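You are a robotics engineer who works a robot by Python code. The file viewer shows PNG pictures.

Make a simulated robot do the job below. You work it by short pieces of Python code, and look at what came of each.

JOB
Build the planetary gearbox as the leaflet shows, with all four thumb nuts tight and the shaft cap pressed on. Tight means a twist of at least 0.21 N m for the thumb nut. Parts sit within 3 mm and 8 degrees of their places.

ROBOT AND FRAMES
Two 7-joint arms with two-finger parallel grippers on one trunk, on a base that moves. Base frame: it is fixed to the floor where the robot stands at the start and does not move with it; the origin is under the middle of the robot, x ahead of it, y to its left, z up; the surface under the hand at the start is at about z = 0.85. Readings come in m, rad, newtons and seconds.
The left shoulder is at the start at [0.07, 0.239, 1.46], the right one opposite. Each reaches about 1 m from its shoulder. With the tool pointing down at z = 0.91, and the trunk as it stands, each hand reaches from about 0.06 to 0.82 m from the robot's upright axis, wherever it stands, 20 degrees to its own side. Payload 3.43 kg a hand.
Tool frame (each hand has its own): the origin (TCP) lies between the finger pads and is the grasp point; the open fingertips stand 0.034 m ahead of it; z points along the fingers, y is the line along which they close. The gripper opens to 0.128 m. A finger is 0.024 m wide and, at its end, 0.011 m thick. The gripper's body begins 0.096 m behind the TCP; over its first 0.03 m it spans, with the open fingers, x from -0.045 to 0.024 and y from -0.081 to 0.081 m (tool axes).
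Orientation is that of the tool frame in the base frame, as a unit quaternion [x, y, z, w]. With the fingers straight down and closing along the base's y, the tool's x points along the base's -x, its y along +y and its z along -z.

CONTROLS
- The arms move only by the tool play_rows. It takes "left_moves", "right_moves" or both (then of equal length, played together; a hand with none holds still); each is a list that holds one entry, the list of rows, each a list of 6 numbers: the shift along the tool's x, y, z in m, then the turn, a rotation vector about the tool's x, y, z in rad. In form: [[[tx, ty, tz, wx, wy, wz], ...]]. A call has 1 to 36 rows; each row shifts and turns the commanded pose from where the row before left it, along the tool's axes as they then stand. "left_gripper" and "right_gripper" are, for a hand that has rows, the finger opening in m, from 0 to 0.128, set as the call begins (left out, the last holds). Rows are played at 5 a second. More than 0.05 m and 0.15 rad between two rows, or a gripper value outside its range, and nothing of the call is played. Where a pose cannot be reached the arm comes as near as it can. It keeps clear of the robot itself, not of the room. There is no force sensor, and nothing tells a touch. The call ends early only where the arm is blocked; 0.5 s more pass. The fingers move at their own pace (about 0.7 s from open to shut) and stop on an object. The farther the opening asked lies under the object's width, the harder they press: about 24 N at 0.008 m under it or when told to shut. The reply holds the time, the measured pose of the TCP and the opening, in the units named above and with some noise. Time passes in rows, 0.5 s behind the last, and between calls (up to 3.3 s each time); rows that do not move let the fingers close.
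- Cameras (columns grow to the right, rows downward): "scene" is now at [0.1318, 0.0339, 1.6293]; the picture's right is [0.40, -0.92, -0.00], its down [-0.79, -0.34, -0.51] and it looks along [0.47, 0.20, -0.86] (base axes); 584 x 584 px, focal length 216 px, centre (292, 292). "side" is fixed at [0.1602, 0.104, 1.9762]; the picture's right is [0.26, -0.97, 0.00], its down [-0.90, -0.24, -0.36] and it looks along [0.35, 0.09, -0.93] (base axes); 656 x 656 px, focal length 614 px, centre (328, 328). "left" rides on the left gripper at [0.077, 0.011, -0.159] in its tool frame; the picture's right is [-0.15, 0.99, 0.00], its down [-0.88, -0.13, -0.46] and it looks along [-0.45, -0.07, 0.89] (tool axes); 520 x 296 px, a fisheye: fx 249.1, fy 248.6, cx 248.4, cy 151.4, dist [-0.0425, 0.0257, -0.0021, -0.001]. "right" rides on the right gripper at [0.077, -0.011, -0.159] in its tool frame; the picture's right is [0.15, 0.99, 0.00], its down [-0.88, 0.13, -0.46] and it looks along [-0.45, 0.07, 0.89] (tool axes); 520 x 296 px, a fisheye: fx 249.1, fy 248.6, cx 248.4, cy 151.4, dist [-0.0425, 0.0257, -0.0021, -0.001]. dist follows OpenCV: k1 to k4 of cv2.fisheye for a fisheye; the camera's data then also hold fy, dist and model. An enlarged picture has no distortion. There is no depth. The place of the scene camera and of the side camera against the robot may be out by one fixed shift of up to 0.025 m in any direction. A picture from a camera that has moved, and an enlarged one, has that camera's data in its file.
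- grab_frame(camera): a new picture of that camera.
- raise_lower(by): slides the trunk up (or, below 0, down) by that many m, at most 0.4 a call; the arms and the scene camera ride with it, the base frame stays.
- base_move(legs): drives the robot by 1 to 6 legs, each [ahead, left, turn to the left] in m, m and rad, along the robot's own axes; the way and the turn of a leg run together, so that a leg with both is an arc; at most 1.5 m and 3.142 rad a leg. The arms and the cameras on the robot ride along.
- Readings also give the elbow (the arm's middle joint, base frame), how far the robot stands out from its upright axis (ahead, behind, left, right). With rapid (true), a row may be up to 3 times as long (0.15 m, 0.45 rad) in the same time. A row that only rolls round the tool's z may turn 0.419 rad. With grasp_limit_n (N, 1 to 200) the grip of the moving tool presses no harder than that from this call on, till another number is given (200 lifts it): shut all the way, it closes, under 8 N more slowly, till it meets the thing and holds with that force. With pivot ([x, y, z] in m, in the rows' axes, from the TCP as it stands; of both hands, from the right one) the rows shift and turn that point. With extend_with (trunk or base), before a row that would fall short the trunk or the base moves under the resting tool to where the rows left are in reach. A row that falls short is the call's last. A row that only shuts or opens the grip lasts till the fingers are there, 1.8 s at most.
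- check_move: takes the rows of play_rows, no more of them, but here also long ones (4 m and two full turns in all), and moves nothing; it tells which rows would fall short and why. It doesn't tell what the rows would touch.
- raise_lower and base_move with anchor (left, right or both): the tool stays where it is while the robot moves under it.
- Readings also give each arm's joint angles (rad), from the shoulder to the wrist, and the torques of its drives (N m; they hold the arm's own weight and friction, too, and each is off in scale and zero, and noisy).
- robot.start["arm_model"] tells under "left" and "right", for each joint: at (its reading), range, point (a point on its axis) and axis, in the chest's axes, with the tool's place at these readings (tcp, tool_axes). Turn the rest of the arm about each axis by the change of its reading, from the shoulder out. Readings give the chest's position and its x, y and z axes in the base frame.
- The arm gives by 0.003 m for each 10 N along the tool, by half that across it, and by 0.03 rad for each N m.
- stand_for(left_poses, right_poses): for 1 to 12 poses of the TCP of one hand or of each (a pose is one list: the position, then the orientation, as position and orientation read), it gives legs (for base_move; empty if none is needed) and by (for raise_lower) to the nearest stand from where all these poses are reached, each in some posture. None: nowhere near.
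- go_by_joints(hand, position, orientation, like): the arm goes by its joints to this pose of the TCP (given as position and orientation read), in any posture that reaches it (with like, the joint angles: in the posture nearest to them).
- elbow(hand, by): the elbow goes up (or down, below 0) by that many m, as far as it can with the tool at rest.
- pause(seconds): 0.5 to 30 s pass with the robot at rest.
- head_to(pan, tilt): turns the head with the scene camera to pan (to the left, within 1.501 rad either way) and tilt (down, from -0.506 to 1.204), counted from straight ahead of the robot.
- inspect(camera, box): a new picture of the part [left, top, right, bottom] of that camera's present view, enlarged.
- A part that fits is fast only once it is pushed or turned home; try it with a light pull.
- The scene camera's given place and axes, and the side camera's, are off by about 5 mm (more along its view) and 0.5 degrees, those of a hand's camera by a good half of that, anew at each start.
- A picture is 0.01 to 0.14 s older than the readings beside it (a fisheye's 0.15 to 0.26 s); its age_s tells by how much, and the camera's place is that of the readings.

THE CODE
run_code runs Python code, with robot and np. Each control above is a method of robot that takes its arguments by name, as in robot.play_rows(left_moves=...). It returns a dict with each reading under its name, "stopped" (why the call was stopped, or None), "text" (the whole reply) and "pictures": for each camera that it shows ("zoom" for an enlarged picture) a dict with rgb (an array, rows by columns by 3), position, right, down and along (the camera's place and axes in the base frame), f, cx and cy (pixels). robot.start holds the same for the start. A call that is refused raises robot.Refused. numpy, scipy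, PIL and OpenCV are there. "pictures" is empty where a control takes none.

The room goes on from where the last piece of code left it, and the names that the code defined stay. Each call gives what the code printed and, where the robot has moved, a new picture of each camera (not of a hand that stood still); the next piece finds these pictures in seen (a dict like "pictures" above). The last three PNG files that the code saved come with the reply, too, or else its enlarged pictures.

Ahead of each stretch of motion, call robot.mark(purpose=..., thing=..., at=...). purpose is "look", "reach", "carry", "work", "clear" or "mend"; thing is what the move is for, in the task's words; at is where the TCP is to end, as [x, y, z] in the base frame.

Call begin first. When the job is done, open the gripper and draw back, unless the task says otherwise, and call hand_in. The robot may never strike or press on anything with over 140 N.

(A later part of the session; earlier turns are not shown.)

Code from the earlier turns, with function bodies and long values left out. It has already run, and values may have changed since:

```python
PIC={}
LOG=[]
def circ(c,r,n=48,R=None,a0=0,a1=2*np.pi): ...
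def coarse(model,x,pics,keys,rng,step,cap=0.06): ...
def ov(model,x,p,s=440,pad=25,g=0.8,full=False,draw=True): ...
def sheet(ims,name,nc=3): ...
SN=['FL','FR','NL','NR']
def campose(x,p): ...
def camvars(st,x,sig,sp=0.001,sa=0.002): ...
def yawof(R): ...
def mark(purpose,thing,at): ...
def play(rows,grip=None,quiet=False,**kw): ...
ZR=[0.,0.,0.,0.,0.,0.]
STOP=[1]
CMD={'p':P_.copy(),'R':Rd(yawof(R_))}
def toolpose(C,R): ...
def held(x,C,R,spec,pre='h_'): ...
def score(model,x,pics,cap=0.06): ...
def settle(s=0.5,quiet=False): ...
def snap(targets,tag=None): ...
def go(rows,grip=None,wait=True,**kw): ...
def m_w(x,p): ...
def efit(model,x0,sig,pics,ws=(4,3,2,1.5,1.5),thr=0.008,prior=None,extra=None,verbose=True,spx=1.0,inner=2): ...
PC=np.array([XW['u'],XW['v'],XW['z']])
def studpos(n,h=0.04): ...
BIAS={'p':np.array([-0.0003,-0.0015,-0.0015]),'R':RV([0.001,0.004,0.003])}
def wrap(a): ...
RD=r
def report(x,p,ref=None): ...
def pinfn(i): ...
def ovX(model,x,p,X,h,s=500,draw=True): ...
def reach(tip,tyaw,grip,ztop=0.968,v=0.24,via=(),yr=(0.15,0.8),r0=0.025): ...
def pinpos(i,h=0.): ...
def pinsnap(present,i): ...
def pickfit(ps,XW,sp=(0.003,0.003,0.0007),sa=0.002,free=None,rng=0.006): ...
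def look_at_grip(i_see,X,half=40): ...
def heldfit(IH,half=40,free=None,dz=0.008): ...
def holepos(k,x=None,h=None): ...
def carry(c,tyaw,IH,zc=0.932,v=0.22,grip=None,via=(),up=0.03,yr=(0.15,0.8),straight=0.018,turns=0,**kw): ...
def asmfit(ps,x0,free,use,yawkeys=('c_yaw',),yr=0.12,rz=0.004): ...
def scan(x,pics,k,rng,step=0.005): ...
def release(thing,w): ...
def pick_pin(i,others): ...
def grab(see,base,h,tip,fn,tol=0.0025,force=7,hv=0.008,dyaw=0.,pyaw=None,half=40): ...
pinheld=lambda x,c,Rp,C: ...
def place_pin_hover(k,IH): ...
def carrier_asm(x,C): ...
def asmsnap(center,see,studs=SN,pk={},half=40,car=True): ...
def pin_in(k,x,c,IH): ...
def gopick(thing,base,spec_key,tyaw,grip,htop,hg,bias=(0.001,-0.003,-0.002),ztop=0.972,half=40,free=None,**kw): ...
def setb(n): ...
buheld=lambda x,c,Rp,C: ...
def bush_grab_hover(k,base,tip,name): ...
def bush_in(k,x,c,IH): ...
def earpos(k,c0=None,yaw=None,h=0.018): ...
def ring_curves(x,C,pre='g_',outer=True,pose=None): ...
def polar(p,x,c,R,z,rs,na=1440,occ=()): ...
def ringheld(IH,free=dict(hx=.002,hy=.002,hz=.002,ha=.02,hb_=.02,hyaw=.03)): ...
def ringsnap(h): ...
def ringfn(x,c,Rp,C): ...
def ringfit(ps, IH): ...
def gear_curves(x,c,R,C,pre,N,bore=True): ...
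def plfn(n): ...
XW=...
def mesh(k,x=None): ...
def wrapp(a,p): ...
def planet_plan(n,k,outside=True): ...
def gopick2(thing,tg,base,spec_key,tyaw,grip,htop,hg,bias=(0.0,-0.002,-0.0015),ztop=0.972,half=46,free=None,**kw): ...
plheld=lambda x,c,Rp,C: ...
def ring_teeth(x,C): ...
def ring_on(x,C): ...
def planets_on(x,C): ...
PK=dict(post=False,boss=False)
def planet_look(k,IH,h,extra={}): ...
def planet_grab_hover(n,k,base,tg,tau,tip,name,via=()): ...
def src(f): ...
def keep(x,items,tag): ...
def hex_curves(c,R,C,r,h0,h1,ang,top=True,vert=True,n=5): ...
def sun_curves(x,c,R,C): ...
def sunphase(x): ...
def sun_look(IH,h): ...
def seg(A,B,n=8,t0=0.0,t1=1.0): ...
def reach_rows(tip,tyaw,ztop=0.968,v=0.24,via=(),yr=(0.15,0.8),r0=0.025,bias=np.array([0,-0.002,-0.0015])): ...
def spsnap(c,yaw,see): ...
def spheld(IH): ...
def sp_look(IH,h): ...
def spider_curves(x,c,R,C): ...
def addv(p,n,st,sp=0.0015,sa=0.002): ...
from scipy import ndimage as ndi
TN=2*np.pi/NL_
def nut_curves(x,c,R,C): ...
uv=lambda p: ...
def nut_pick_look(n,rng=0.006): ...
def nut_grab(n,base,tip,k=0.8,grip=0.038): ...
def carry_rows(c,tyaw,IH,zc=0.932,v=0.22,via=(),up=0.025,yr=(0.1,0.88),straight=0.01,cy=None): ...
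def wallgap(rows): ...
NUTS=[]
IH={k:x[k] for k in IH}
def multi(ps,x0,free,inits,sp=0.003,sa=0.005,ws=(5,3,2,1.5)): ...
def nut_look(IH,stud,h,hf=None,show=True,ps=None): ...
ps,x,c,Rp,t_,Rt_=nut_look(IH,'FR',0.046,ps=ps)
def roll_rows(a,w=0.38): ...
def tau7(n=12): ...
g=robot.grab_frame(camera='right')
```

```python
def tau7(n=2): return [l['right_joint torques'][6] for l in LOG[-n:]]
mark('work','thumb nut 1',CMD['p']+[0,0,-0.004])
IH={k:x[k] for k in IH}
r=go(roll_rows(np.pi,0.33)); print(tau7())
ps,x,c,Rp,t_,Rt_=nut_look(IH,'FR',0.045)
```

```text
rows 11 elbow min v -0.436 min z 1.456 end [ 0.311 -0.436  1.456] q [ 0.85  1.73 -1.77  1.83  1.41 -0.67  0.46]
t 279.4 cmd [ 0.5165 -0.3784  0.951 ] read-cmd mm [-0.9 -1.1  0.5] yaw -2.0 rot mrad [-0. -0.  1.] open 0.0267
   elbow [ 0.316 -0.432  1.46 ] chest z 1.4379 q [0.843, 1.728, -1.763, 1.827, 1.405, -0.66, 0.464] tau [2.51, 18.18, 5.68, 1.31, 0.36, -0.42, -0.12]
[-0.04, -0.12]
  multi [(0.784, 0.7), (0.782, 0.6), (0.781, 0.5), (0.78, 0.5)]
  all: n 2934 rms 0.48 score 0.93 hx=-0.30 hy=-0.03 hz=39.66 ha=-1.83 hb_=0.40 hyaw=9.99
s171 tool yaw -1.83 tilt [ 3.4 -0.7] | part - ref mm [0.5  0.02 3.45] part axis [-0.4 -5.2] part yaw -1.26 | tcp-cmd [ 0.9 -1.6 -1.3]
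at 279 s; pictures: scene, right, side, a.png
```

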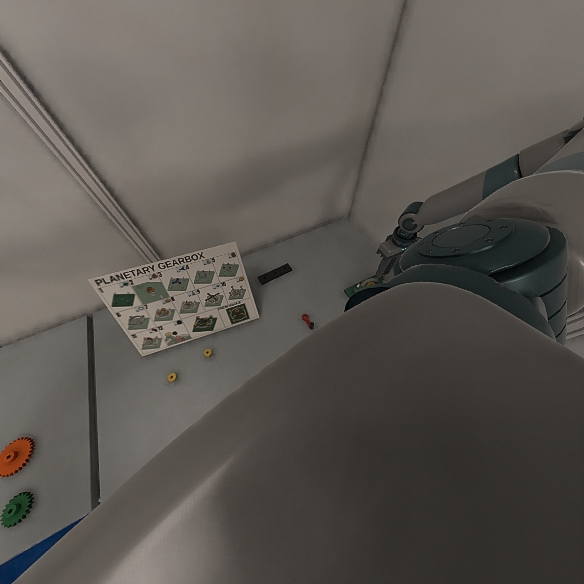

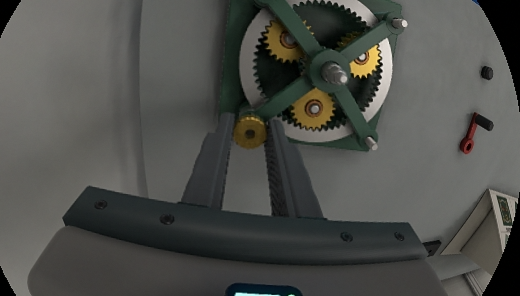

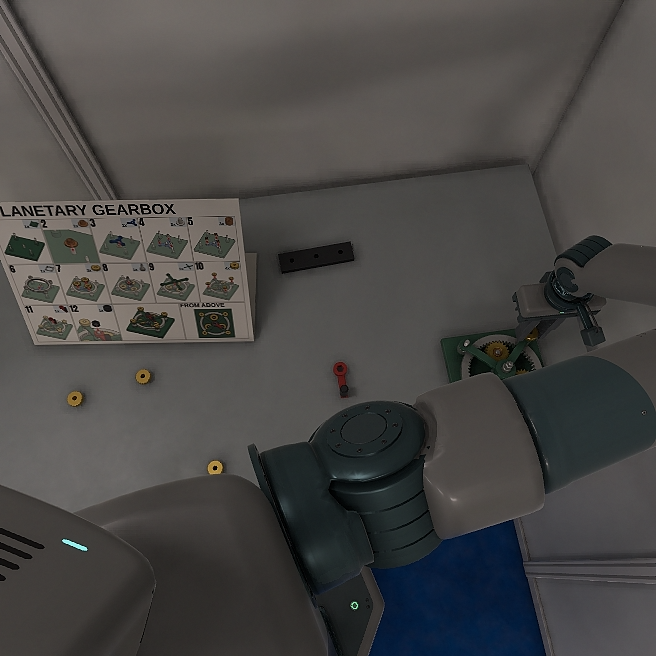

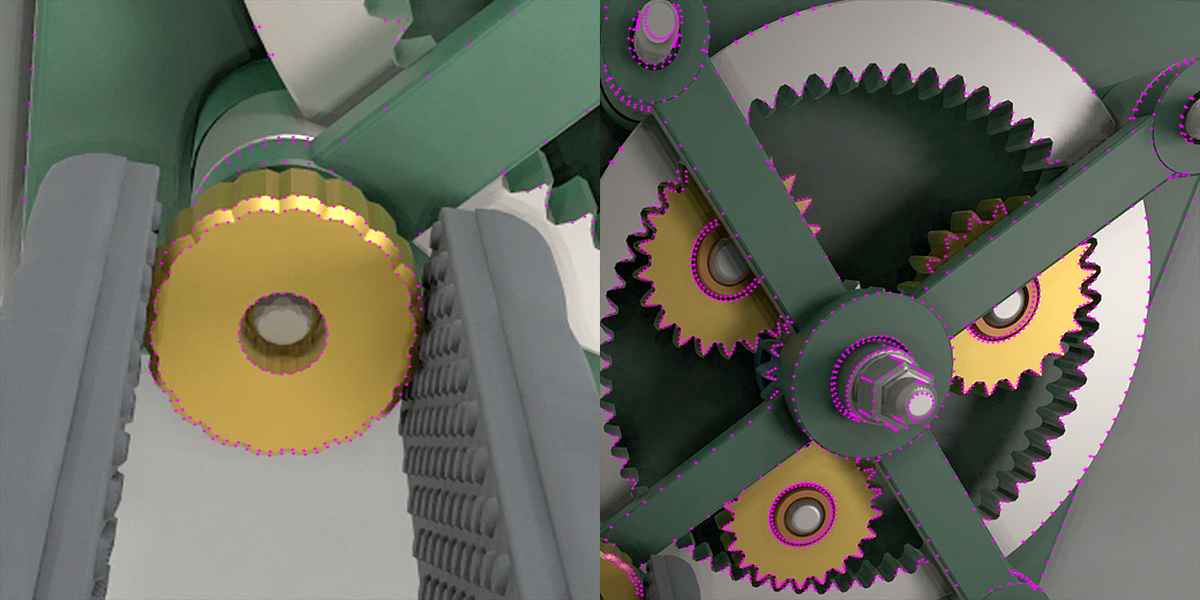

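```python
def screw_rows(a,dz,w=0.38):
    """clockwise turn by a, with a little feed in the first row"""
    a0=min(0.145,a/3); n=max(1,int(np.ceil((a-a0)/w+0.4))); s=np.ones(n); s[-1]=0.6 if n>2 else 1; s=s/s.sum()*(a-a0); assert s.max()<0.419
    return [[0,0,dz,0,0,a0]]+[[0,0,0,0,0,float(b)] for b in s]
def studdepth(x,ps,stud):
    """depth of the stud's top under the nut's top, from the picture alone"""
    p=ps[0]; C,R=campose(x,p); c,Rp=held(x,C,R,None)
    def m(y,p):
        o=c+Rp@[y['du'],y['dv'],y['n_h']-y['dd']]; return C,R,[circ(o,XW['rst'],32)],[]
    y=dict(x,du=0.,dv=0.,dd=(c[2]+x['n_h'])-(PC[2]+XW['hs'])); d0=y['dd']
    g=np.arange(-0.0015,0.0015,0.0001); s=[score(m,dict(y,dd=d0+a),[p]) for a in g]; y['dd']=d0+g[int(np.argmax(s))]
    y=efit(m,y,dict(dd=0.001,du=0.0001,dv=0.0001),[p],ws=(3,2,1.5),verbose=False); print('  stud top %.2f mm under nut top (pose fit says %.2f), score %.2f'%(y['dd']*1e3,d0*1e3,score(m,y,[p]))); return y['dd']
studdepth(x,ps,'FR')
IH={k:x[k] for k in IH}
r=go(screw_rows(2.36,0.0016)); print(tau7())
ps,x,c,Rp,t_,Rt_=nut_look(IH,'FR',0.044); studdepth(x,ps,'FR')
```

```text
stud top 4.04 mm under nut top (pose fit says 2.83), score 1.00
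rows 8 elbow min v -0.437 min z 1.452 end [ 0.312 -0.437  1.452] q [ 0.92  1.73 -1.83  1.82  1.4  -0.67  2.82]
t 282.1 cmd [ 0.5165 -0.3784  0.9494] read-cmd mm [-0.8 -1.1  1.6] yaw -137.2 rot mrad [-2. -0. -3.] open 0.0267
   elbow [ 0.309 -0.435  1.452] chest z 1.4377 q [0.96, 1.73, -1.859, 1.824, 1.398, -0.684, 2.819] tau [2.65, 15.08, 6.38, 1.02, 0.08, -0.09, -0.06]
[0.0, -0.06]
  multi [(0.799, 2.4), (0.799, 2.4), (0.795, 2.3), (0.779, 1.9)]
  all: n 2788 rms 0.42 score 0.92 hx=-0.41 hy=-0.06 hz=39.65 ha=0.79 hb_=-3.09 hyaw=13.44
s173 tool yaw -137.44 tilt [ 0.2 -0.2] | part - ref mm [-0.78 -0.8   3.54] part axis [2.6 1.4] part yaw -136.67 | tcp-cmd [ 0.2 -2.1  0.4]
  stud top 3.63 mm under nut top (pose fit says 2.92), score 1.00
at 282 s; pictures: scene, right, side, a.png
```

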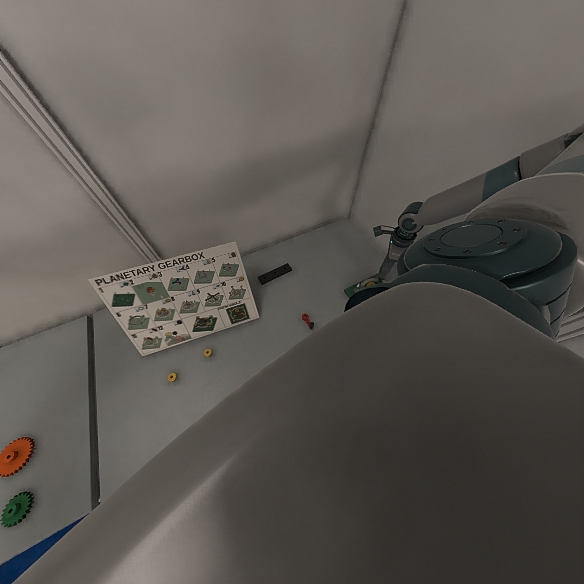

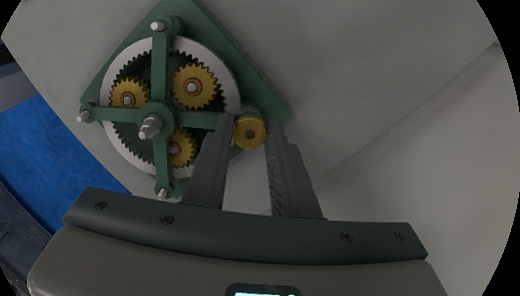

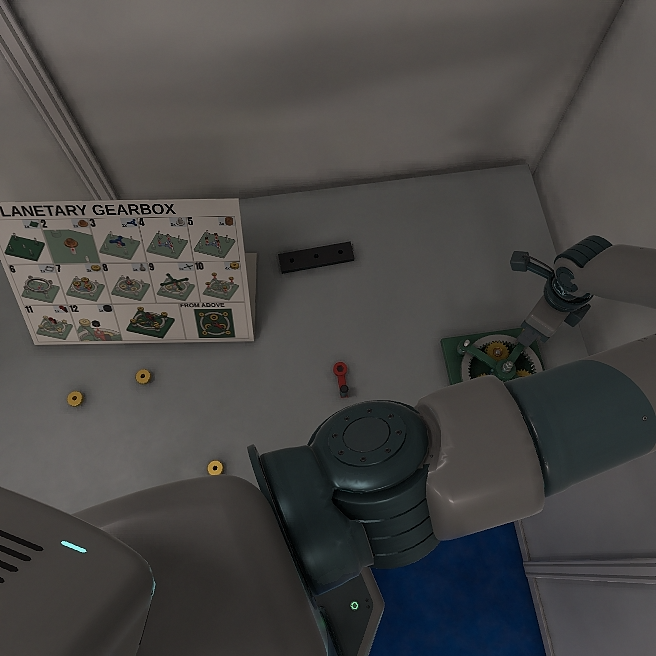

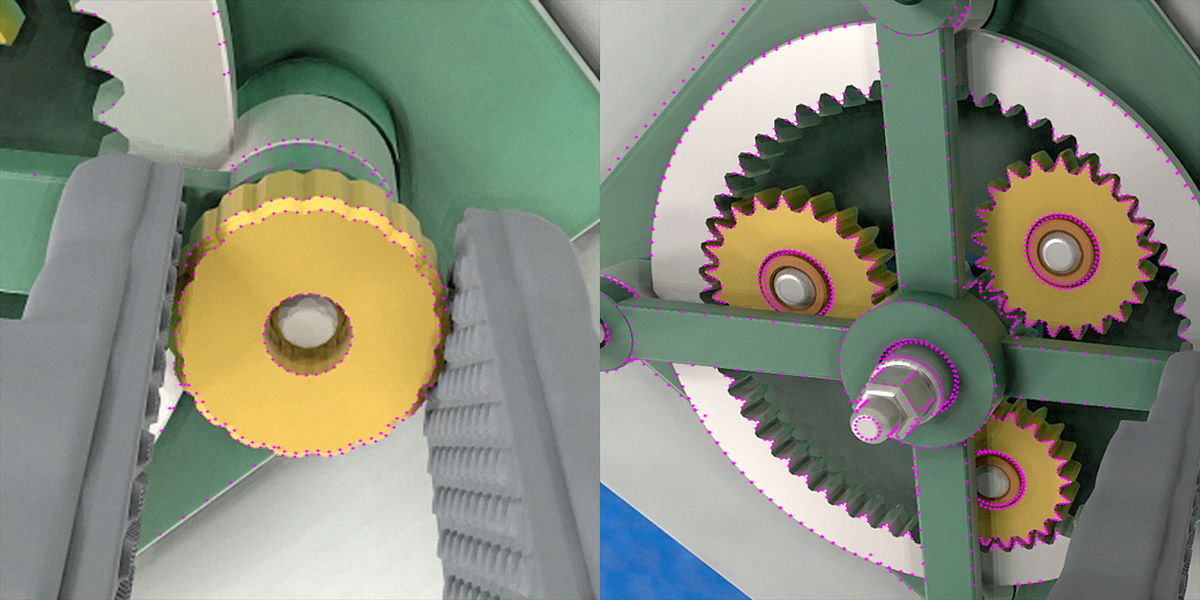

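```python
def nutdepth(p,IH,d0=0.004,rng=0.003,img=False):
    """nut and stud top fitted together in one picture, in the hand's frame"""
    q=dict(p); q['see']=['H']; q['stop']='fixed'; y=dict(XW,**IH); y=scan(y,[q],'hyaw',TN/2,0.01); y0=dict(y)
    y=efit(m_w,y,dict(hx=.001,hy=.0005,hz=.0003,ha=.005,hb_=.005,hyaw=.03),[q],ws=(3,2,1.5),prior=y0,verbose=False)
    C,R=campose(y,q); c,Rp=held(y,C,R,None)
    def m(z,p): return C,R,[circ(c+Rp@[z['du'],z['dv'],z['n_h']-z['dd']],XW['rst'],32)],[]
    z=dict(y,du=0.,dv=0.,dd=d0); g=np.arange(-rng,rng,0.0001); s=[score(m,dict(z,dd=d0+a),[q]) for a in g]; z['dd']=d0+g[int(np.argmax(s))]
    z=efit(m,z,dict(dd=0.001,du=0.00002,dv=0.0002),[q],ws=(3,2,1.5),verbose=False)
    print('  %s depth %.2f dv %.2f score %.2f hyaw %.3f hx %.2f hz %.2f'%(p.get('key'),z['dd']*1e3,z['dv']*1e3,score(m,z,[q]),y['hyaw'],y['hx']*1e3,y['hz']*1e3))
    return (z['dd'],y,ovX(m,z,q,c+[0,0,0.014],50,450)) if img else (z['dd'],y)
ims=[nutdepth(PIC[k+'_0'],IH,d0,img=True)[2] for k,d0 in (('s169',0.005),('s171',0.004),('s173',0.0036))]; sheet(ims,'a.png')
```

```text
s169_0 depth 4.70 dv -0.02 score 0.90 hyaw 0.009 hx -0.29 hz 39.59
  s171_0 depth 4.06 dv 0.02 score 1.00 hyaw 0.010 hx -0.28 hz 39.64
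  s173_0 depth 3.65 dv 0.01 score 1.00 hyaw 0.014 hx -0.36 hz 39.59
at 282 s; pictures: a.png
```

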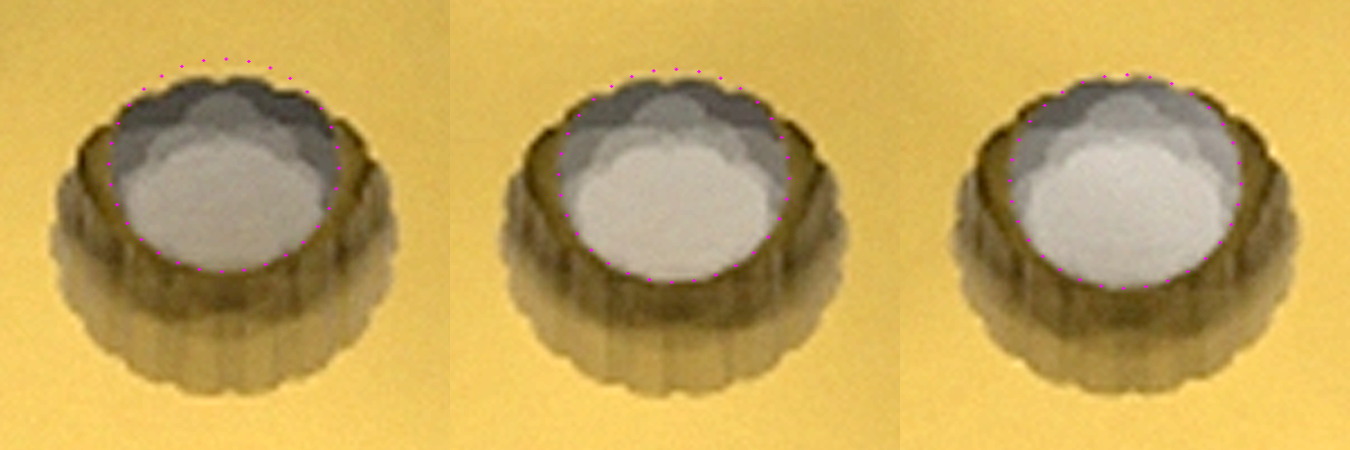

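```python
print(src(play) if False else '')
def stroke_rows(a,feed,w=0.41):
    """roll by a (clockwise if positive); soft first and last row carry the feed"""
    s=np.sign(a); a0=min(0.145,abs(a)/2); m=abs(a)-2*a0; n=int(np.ceil(m/w)) if m>1e-6 else 0
    return [[0,0,feed/2,0,0,s*a0]]+[[0,0,0,0,0,s*m/n] for i in range(n)]+[[0,0,feed/2,0,0,s*a0]]
PITCH=0.00125
def q7(): return RD['right_joint angles'][6]
def depthnow(IH,d0,rng=0.0012):
    Rt=BIAS['R']@CMD['R']; STOP[0]+=1; ps=snap([(CMD['p']+BIAS['p']+Rt@[0,0,0.027],36)],'d'); return nutdepth(ps[0],IH,d0,rng)
def cycle(IH,d,a=None,force=14,back=None,lift=0.,q_lo=-2.84,q_hi=2.84):
    b=(q7()-q_lo) if back is None else back
    r=play([ZR]+stroke_rows(-b,-lift),grip=0.037,quiet=True,grasp_limit_n=200); assert r['stopped'] is None,r['stopped']
    a=min(a or 9,q_hi-q7())
    r=play([ZR,ZR]+stroke_rows(a,a/2/np.pi*PITCH),grip=0.0,quiet=True,grasp_limit_n=force); assert r['stopped'] is None,r['stopped']
    exp=d-a/2/np.pi*PITCH; d2,y=depthnow(IH,exp)
    print('t %.1f turned %.0f deg, sank %.2f mm (expected %.2f), q7 %.2f tau7 %.2f open %.4f'%(RD['time_s'],np.degrees(a),(d-d2)*1e3,(d-exp)*1e3,q7(),RD['right_joint torques'][6],RD['right_opening']))
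    return {k:y[k] for k in IH},d2
IH={k:x[k] for k in IH}; dd=0.00365
IH,dd=cycle(IH,dd)
IH,dd=cycle(IH,dd)
settle(); ps,x,c,Rp,t_,Rt_=nut_look(IH,'FR',0.043)
```

```text
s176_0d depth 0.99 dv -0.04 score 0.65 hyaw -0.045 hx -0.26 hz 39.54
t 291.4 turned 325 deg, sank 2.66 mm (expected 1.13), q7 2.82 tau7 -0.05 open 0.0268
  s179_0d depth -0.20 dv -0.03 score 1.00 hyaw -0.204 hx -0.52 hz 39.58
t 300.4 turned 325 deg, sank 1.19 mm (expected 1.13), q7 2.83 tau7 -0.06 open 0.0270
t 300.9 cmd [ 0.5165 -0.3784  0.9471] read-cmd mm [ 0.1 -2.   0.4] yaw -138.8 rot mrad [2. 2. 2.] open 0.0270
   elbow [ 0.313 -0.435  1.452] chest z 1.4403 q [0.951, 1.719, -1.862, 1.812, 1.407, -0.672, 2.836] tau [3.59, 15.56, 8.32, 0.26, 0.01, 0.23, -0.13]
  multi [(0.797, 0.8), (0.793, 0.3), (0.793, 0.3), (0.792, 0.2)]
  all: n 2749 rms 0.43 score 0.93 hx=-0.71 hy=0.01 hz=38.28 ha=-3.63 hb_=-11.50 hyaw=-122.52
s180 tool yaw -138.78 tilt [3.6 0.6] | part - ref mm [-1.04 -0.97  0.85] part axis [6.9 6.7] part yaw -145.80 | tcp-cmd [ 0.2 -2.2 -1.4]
at 301 s; pictures: scene, right, side, a.png
```

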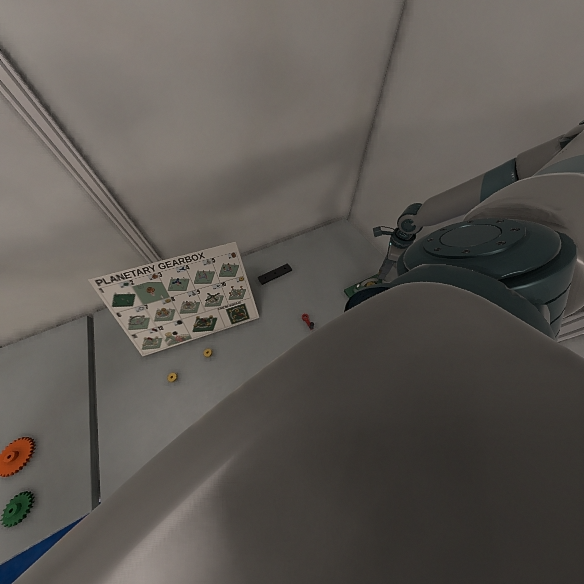

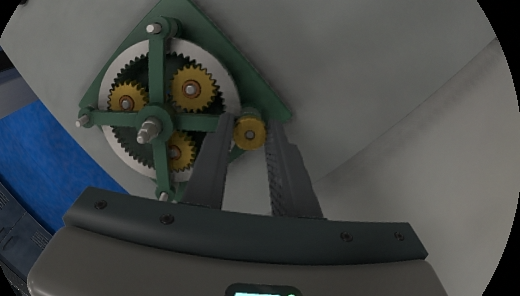

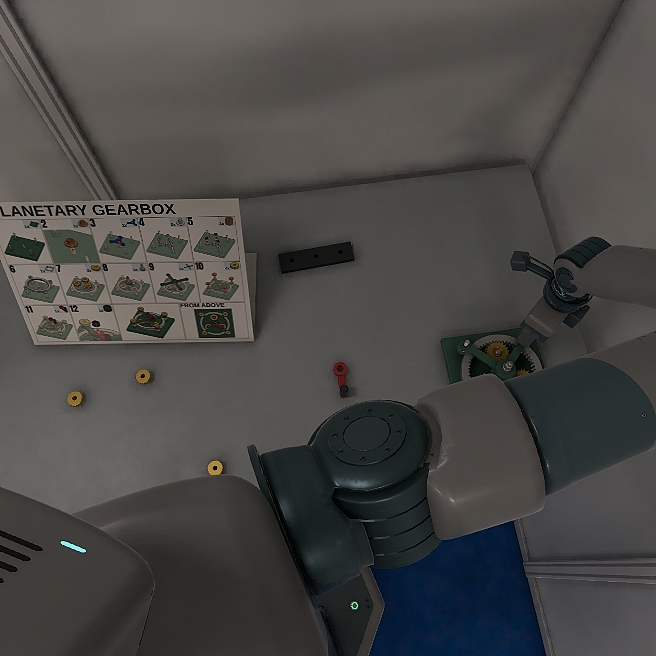

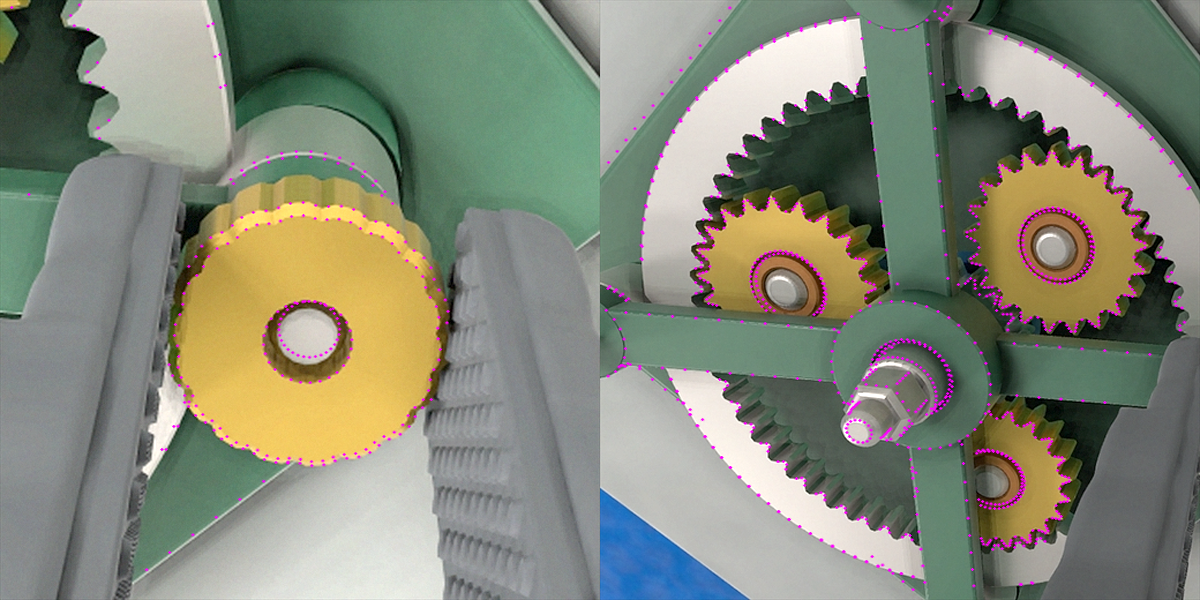

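```python
def nutdepth(p,IH,d0=0.004,rng=0.003,img=False):
    q=dict(p); q['see']=['H']; q['stop']='fixed'; y0=dict(XW,**IH); y0.update(ha=0.,hb_=0.); best=[]
    for hz in (-0.0015,0,0.0015):
        y=dict(y0); y['hz']+=hz; y=coarse(m_w,y,[q],['hx','hy'],[.0016,.0006],[.0002,.0002]); y=scan(y,[q],'hyaw',TN/2,0.01); pr=dict(y0,hyaw=y['hyaw'])
        y=efit(m_w,y,dict(hx=.001,hy=.0005,hz=.0015,ha=.005,hb_=.005,hyaw=.03),[q],ws=(3,2,1.5),prior=pr,verbose=False); best.append((score(m_w,y,[q])-0.3*y['_rms'],y))
    y=max(best,key=lambda a:a[0])[1]
    C,R=campose(y,q); c,Rp=held(y,C,R,None)
    Rt=toolpose(C,R)[1]
    def m(z,p): return C,R,[circ(c+Rt@[0,z['dv'],0]+Rp@[0,0,z['n_h']-z['dd']],XW['rst'],32)],[]
    z=dict(y,dv=0.,dd=d0); g=np.arange(-rng,rng,0.00005); s=np.array([score(m,dict(z,dd=d0+a),[q]) for a in g]); s=ndi.gaussian_filter1d(s,3); z['dd']=d0+g[int(np.argmax(s))]
    z=efit(m,z,dict(dd=0.001,dv=0.0002),[q],ws=(2,1.5),verbose=False)
    print('  %s depth %.2f dv %.2f score %.2f hyaw %.3f hx %.2f hz %.2f rms %.2f'%(p.get('key'),z['dd']*1e3,z['dv']*1e3,score(m,z,[q]),y['hyaw'],y['hx']*1e3,y['hz']*1e3,y['_rms']))
    return (z['dd'],y,ovX(m,z,q,c+[0,0,0.014],50,450)) if img else (z['dd'],y)
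IH={k:x[k] for k in IH}
ims=[nutdepth(PIC[k],IH,d0,0.002,img=True)[2] for k,d0 in (('s173_0',0.0036),('s176_0d',0.0025),('s179_0d',0.0014),('s180_0',0.0014))]; sheet(ims,'a.png',4)
```

```text
s173_0 depth 3.65 dv 0.01 score 1.00 hyaw 0.013 hx -0.33 hz 39.54 rms 0.31
  s176_0d depth 2.57 dv -0.01 score 1.00 hyaw -0.064 hx -0.83 hz 37.46 rms 0.30
  s179_0d depth 1.45 dv -0.00 score 1.00 hyaw -0.123 hx -0.29 hz 37.52 rms 0.31
  s180_0 depth 1.43 dv -0.02 score 1.00 hyaw -0.123 hx -0.32 hz 37.70 rms 0.29
at 301 s; pictures: a.png
```

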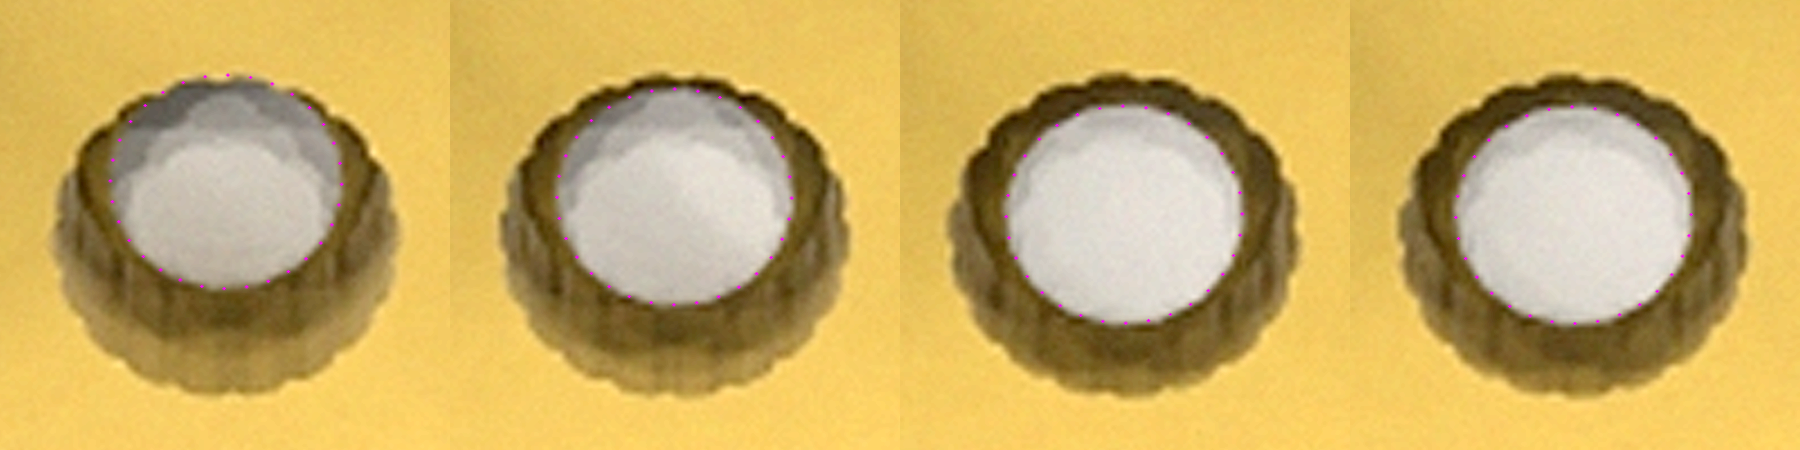

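```python
dd=0.00144; IH['hz']=0.0376; IH['hx']=-0.0003
IH,dd=cycle(IH,dd)
```

```text
s183_0d depth 0.33 dv -0.01 score 1.00 hyaw -0.209 hx -0.58 hz 36.53 rms 0.28
t 309.8 turned 324 deg, sank 1.11 mm (expected 1.13), q7 2.83 tau7 -0.02 open 0.0274
at 310 s; pictures: scene, side, 959_zoom.png
```

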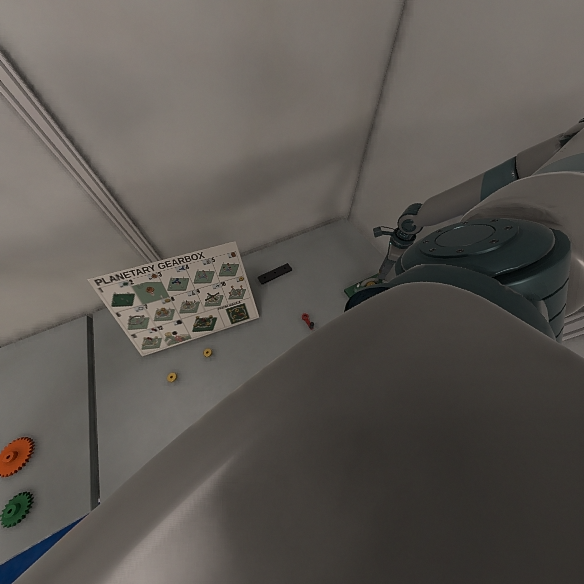

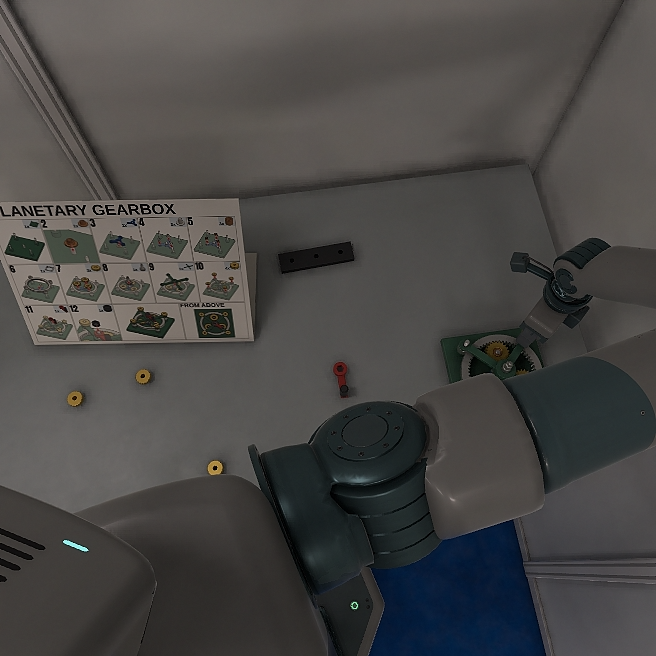

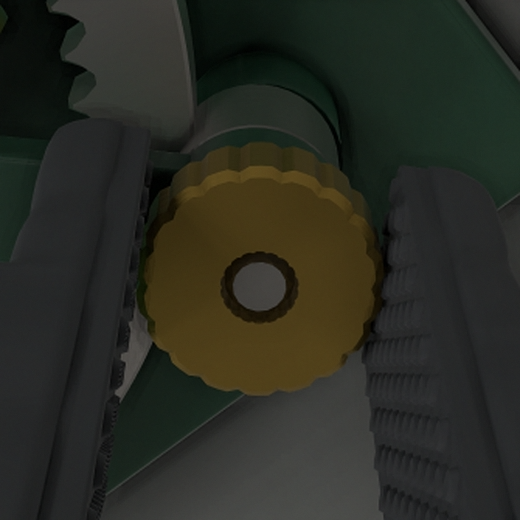

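```python
IH['hz']+=0.0015
IH,dd=cycle(IH,dd,a=np.radians(140),lift=0.0015)
settle(); print(tau7())
```

```text
s186_0d depth -0.20 dv 0.01 score 1.00 hyaw -0.299 hx -0.49 hz 37.98 rms 0.27
t 317.8 turned 140 deg, sank 0.52 mm (expected 0.49), q7 -0.39 tau7 -0.06 open 0.0270
t 318.3 cmd [ 0.5165 -0.3784  0.947 ] read-cmd mm [-0.9 -1.3 -1.6] yaw 46.9 rot mrad [ 2.  0. -5.] open 0.0270
   elbow [ 0.317 -0.434  1.456] chest z 1.4383 q [0.845, 1.719, -1.777, 1.817, 1.407, -0.648, -0.387] tau [2.98, 20.03, 7.22, 1.2, 0.01, -0.39, -0.01]
[-0.06, -0.01]
at 318 s; pictures: scene, right, side, 964_zoom.png
```

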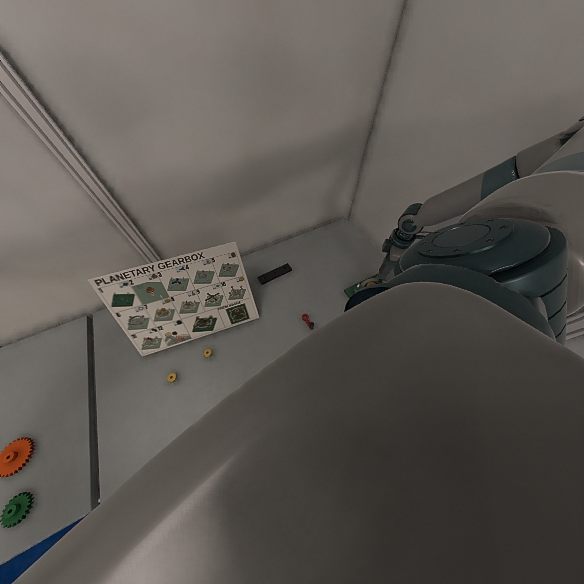

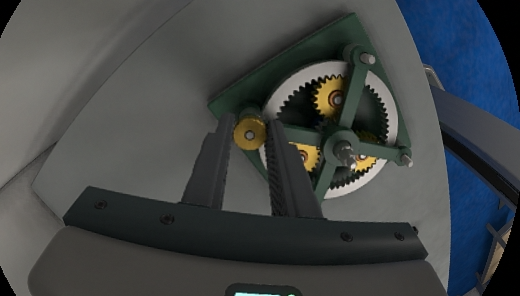

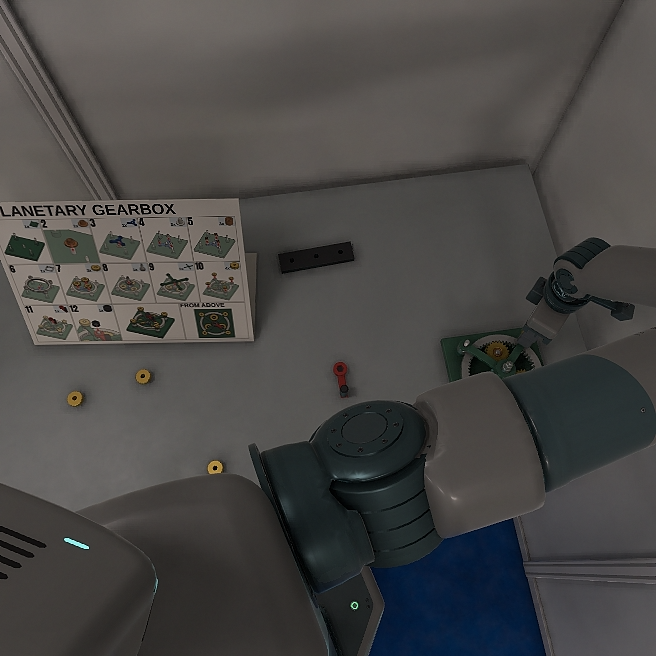

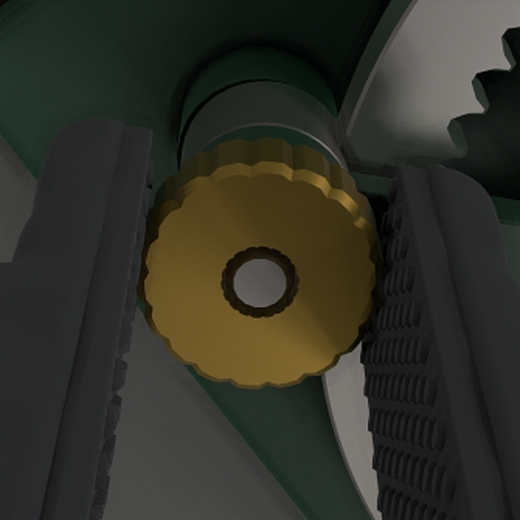

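```python
def more(IH,d,a,w=0.41,**kw):
    r=play(stroke_rows(a,a/2/np.pi*PITCH,w),quiet=True,**kw); assert r['stopped'] is None,r['stopped']
    exp=d-a/2/np.pi*PITCH; d2,y=depthnow(IH,exp)
    print('t %.1f turned %.0f deg, sank %.2f mm (expected %.2f), slip mod 20: %.1f deg, q7 %.2f tau7 %.2f open %.4f'%(RD['time_s'],np.degrees(a),(d-d2)*1e3,(d-exp)*1e3,np.degrees((y['hyaw']-IH['hyaw']+0.02)%TN-0.02),q7(),RD['right_joint torques'][6],RD['right_opening']))
    return {k:y[k] for k in IH},d2
IH,dd=more(IH,dd,np.radians(90),0.3)
```

```text
s189_0d depth -0.27 dv -0.00 score 1.00 hyaw -0.163 hx -0.27 hz 39.03 rms 0.32
t 320.8 turned 90 deg, sank 0.07 mm (expected 0.31), slip mod 20: 7.8 deg, q7 1.18 tau7 -0.04 open 0.0269
at 321 s; pictures: scene, right, side, 969_zoom.png
```

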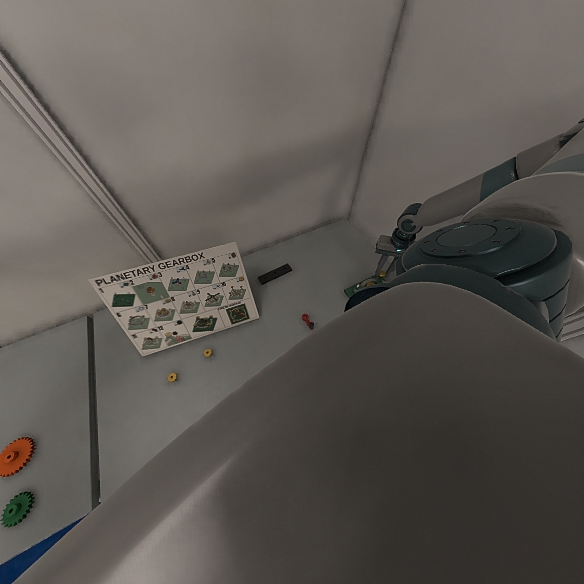

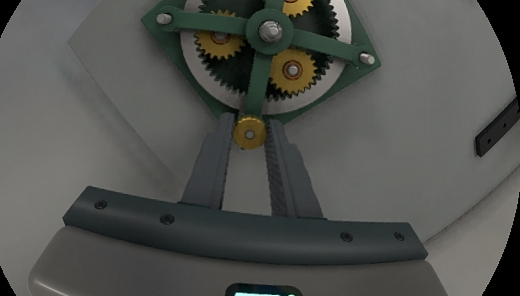

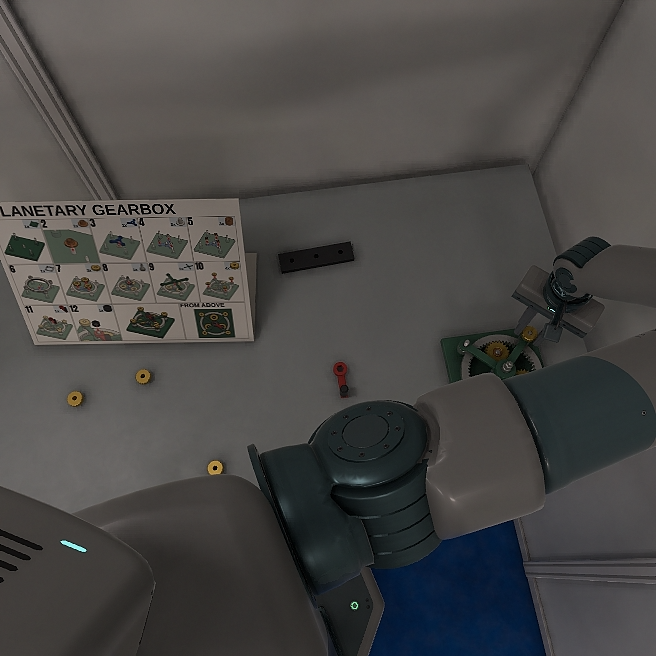

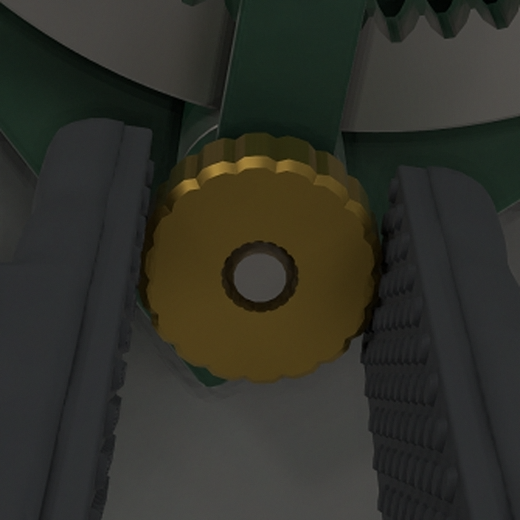

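```python
STOP[0]+=1
ps,x,c,Rp,t_,Rt_=nut_look(IH,'FR',0.042); a0=np.arctan2(Rp[1,0],Rp[0,0]); IH={k:x[k] for k in IH}
rows=[ZR]+[[0,0,0,0,0,a] for a in (0.1,0.1,0.1,0.07,0.04,0.02)]
r=play(rows,grip=0.0,grasp_limit_n=200); print(r['text'][-500:])
r=settle()
ps,x,c,Rp,t_,Rt_=nut_look(IH,'FR',0.042); a1=np.arctan2(Rp[1,0],Rp[0,0]); print('nut turned (mod 20) deg',np.degrees(wrapp(a0-a1,TN))); IH={k:x[k] for k in IH}
dd,y=nutdepth(ps[0],IH,dd,0.001)
```

```text
multi [(0.776, 1.0), (0.775, 1.1), (0.774, 1.0), (0.773, 1.0)]
  all: n 2805 rms 0.48 score 0.92 hx=-0.34 hy=-0.05 hz=39.15 ha=-0.02 hb_=-0.91 hyaw=-162.29
s190 tool yaw -42.94 tilt [3.2 2.7] | part - ref mm [ 0.16 -0.13 -0.3 ] part axis [ 2.  -2.6] part yaw -52.24 | tcp-cmd [ 0.7 -1.5 -1.2]
t 322.7 cmd [ 0.5165 -0.3784  0.9467] read-cmd mm [-0.8 -1.8 -0.8] yaw -67.7 rot mrad [0. 3. 3.] open 0.0266
   elbow [ 0.321 -0.434  1.455] chest z 1.4398 q [0.895, 1.716, -1.817, 1.812, 1.403, -0.661, 1.604] tau [3.18, 16.26, 7.15, 0.99, 0.12, 0.04, 0.09]
6, -1.817, 1.812, 1.403, -0.661, 1.604]
right_joint torques: [3.18, 16.26, 7.15, 0.99, 0.12, 0.04, 0.09]
right_elbow: [0.4654, -0.2728, 1.4551]
right joints allow a turn about the tool's z of: [1.396, -4.538]
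trunk travel left (down, up): [-0.92, 0.02]
robot x, y, heading: [0.0184, 0.2268, 0.666]
stands out: [0.659, 0.299, 0.639, 0.743]
chest position: [0.0213, 0.2277, 1.4398]
chest axes: [[0.7877, 0.6161, -0.0026], [-0.6161, 0.7877, 0.0009], [0.0026, 0.0009, 1.0]]
head pan, tilt: [-0.75, 1.002]
t 323.2 cmd [ 0.5165 -0.3784  0.9467] read-cmd mm [-0.8 -1.8 -0.8] yaw -67.7 rot mrad [-1.  4. -1.] open 0.0266
   elbow [ 0.321 -0.434  1.455] chest z 1.4398 q [0.895, 1.716, -1.817, 1.812, 1.403, -0.661, 1.606] tau [3.99, 16.44, 7.03, 0.7, 0.23, -0.05, 0.03]
  multi [(0.786, 0.6), (0.784, 0.5), (0.781, 0.6), (0.781, 0.6)]
  all: n 2838 rms 0.46 score 0.93 hx=0.40 hy=-0.06 hz=39.02 ha=-1.58 hb_=-1.39 hyaw=-133.20
s192 tool yaw -67.53 tilt [-0. -1.] | part - ref mm [ 0.01 -0.56 -0.24] part axis [-3.   0.7] part yaw -75.16 | tcp-cmd [ 0.9 -2.4 -1.3]
nut turned (mod 20) deg 2.916769751265678
  s192_0 depth -0.25 dv -0.01 score 1.00 hyaw -0.133 hx 0.42 hz 39.00 rms 0.31
at 323 s; pictures: scene, right, side, a.png
```

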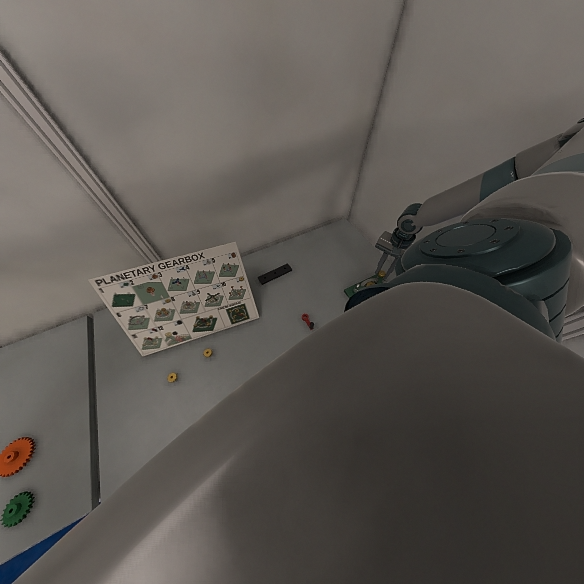

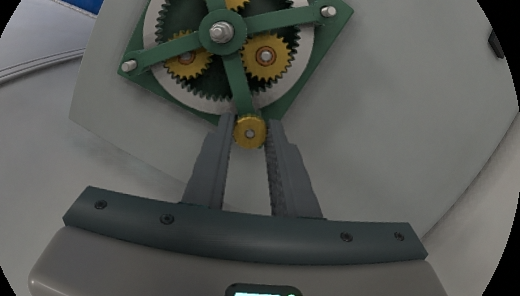

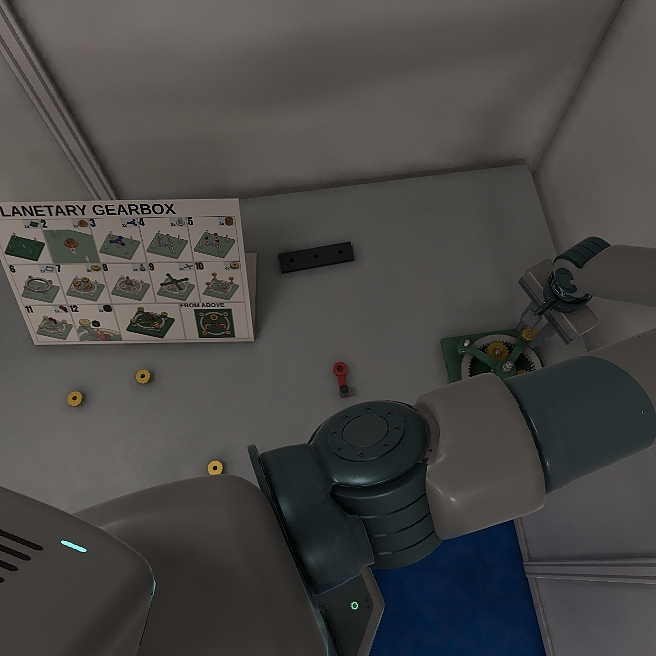

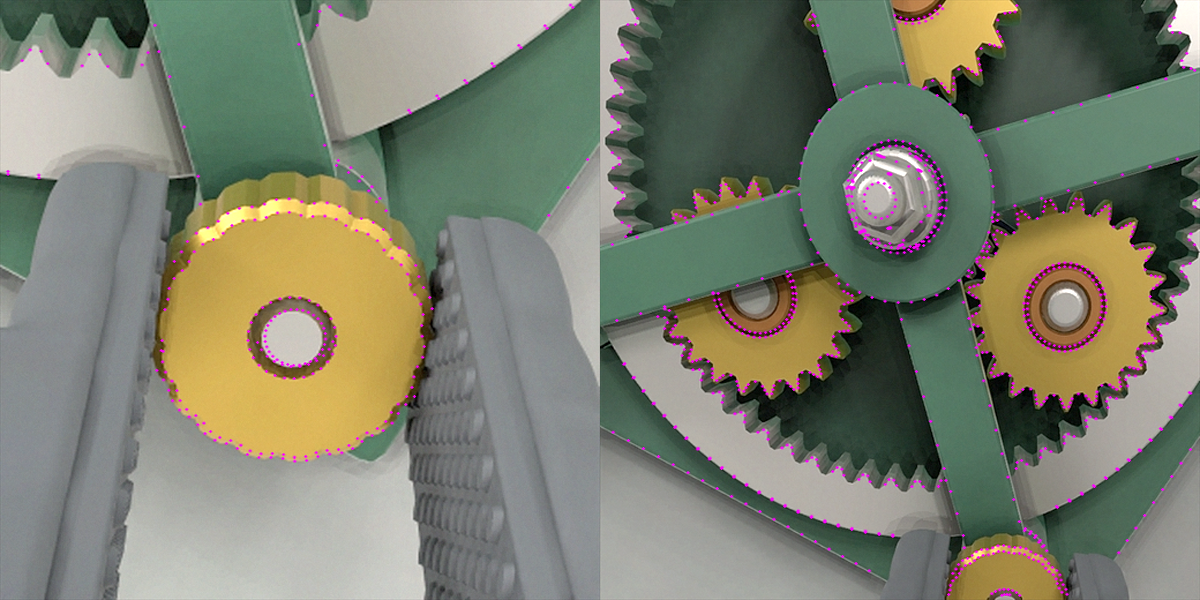

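```python
for i in range(4):
    r=play([[0,0,0,0,0,0.008]],quiet=True); t7=RD['right_joint torques'][6]; print('step',i,'q7',q7(),'tau7',t7,'open',RD['right_opening'],RD['right_joint torques'])
    if t7>0.27: break
STOP[0]+=1
ps,x,c,Rp,t_,Rt_=nut_look(IH,'FR',0.042,show=False); a2=np.arctan2(Rp[1,0],Rp[0,0]); print('nut turned (mod 20) deg',np.degrees(wrapp(a1-a2,TN)),'cmd yaw',np.degrees(yawof(CMD['R']))); IH={k:x[k] for k in IH}
```

```text
step 0 q7 1.609 tau7 0.07 open 0.0266 [2.79, 16.87, 6.73, 1.63, 0.31, -0.13, 0.07]
step 1 q7 1.621 tau7 0.11 open 0.0266 [2.69, 17.0, 6.36, 1.54, 0.32, -0.3, 0.11]
step 2 q7 1.627 tau7 0.1 open 0.0266 [2.07, 17.58, 5.78, 1.55, 0.43, -0.31, 0.1]
step 3 q7 1.634 tau7 0.19 open 0.0266 [2.97, 16.84, 6.53, 0.49, 0.33, -0.28, 0.19]
  multi [(0.778, 0.1), (0.777, 0.1), (0.77, 0.4), (0.718, 0.9)]
  all: n 2772 rms 0.47 score 0.92 hx=0.20 hy=-0.07 hz=38.99 ha=0.05 hb_=-0.49 hyaw=-117.39
s197 tool yaw -69.20 tilt [-0.1  6.4] | part - ref mm [-0.34 -1.14 -0.99] part axis [6.3 0.5] part yaw -75.92 | tcp-cmd [ 0.7 -2.8 -2.1]
nut turned (mod 20) deg 0.7625193721324951 cmd yaw -69.56646508041128
at 325 s; pictures: scene, side, 996_zoom.png, 997_zoom.png, 998_zoom.png
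```

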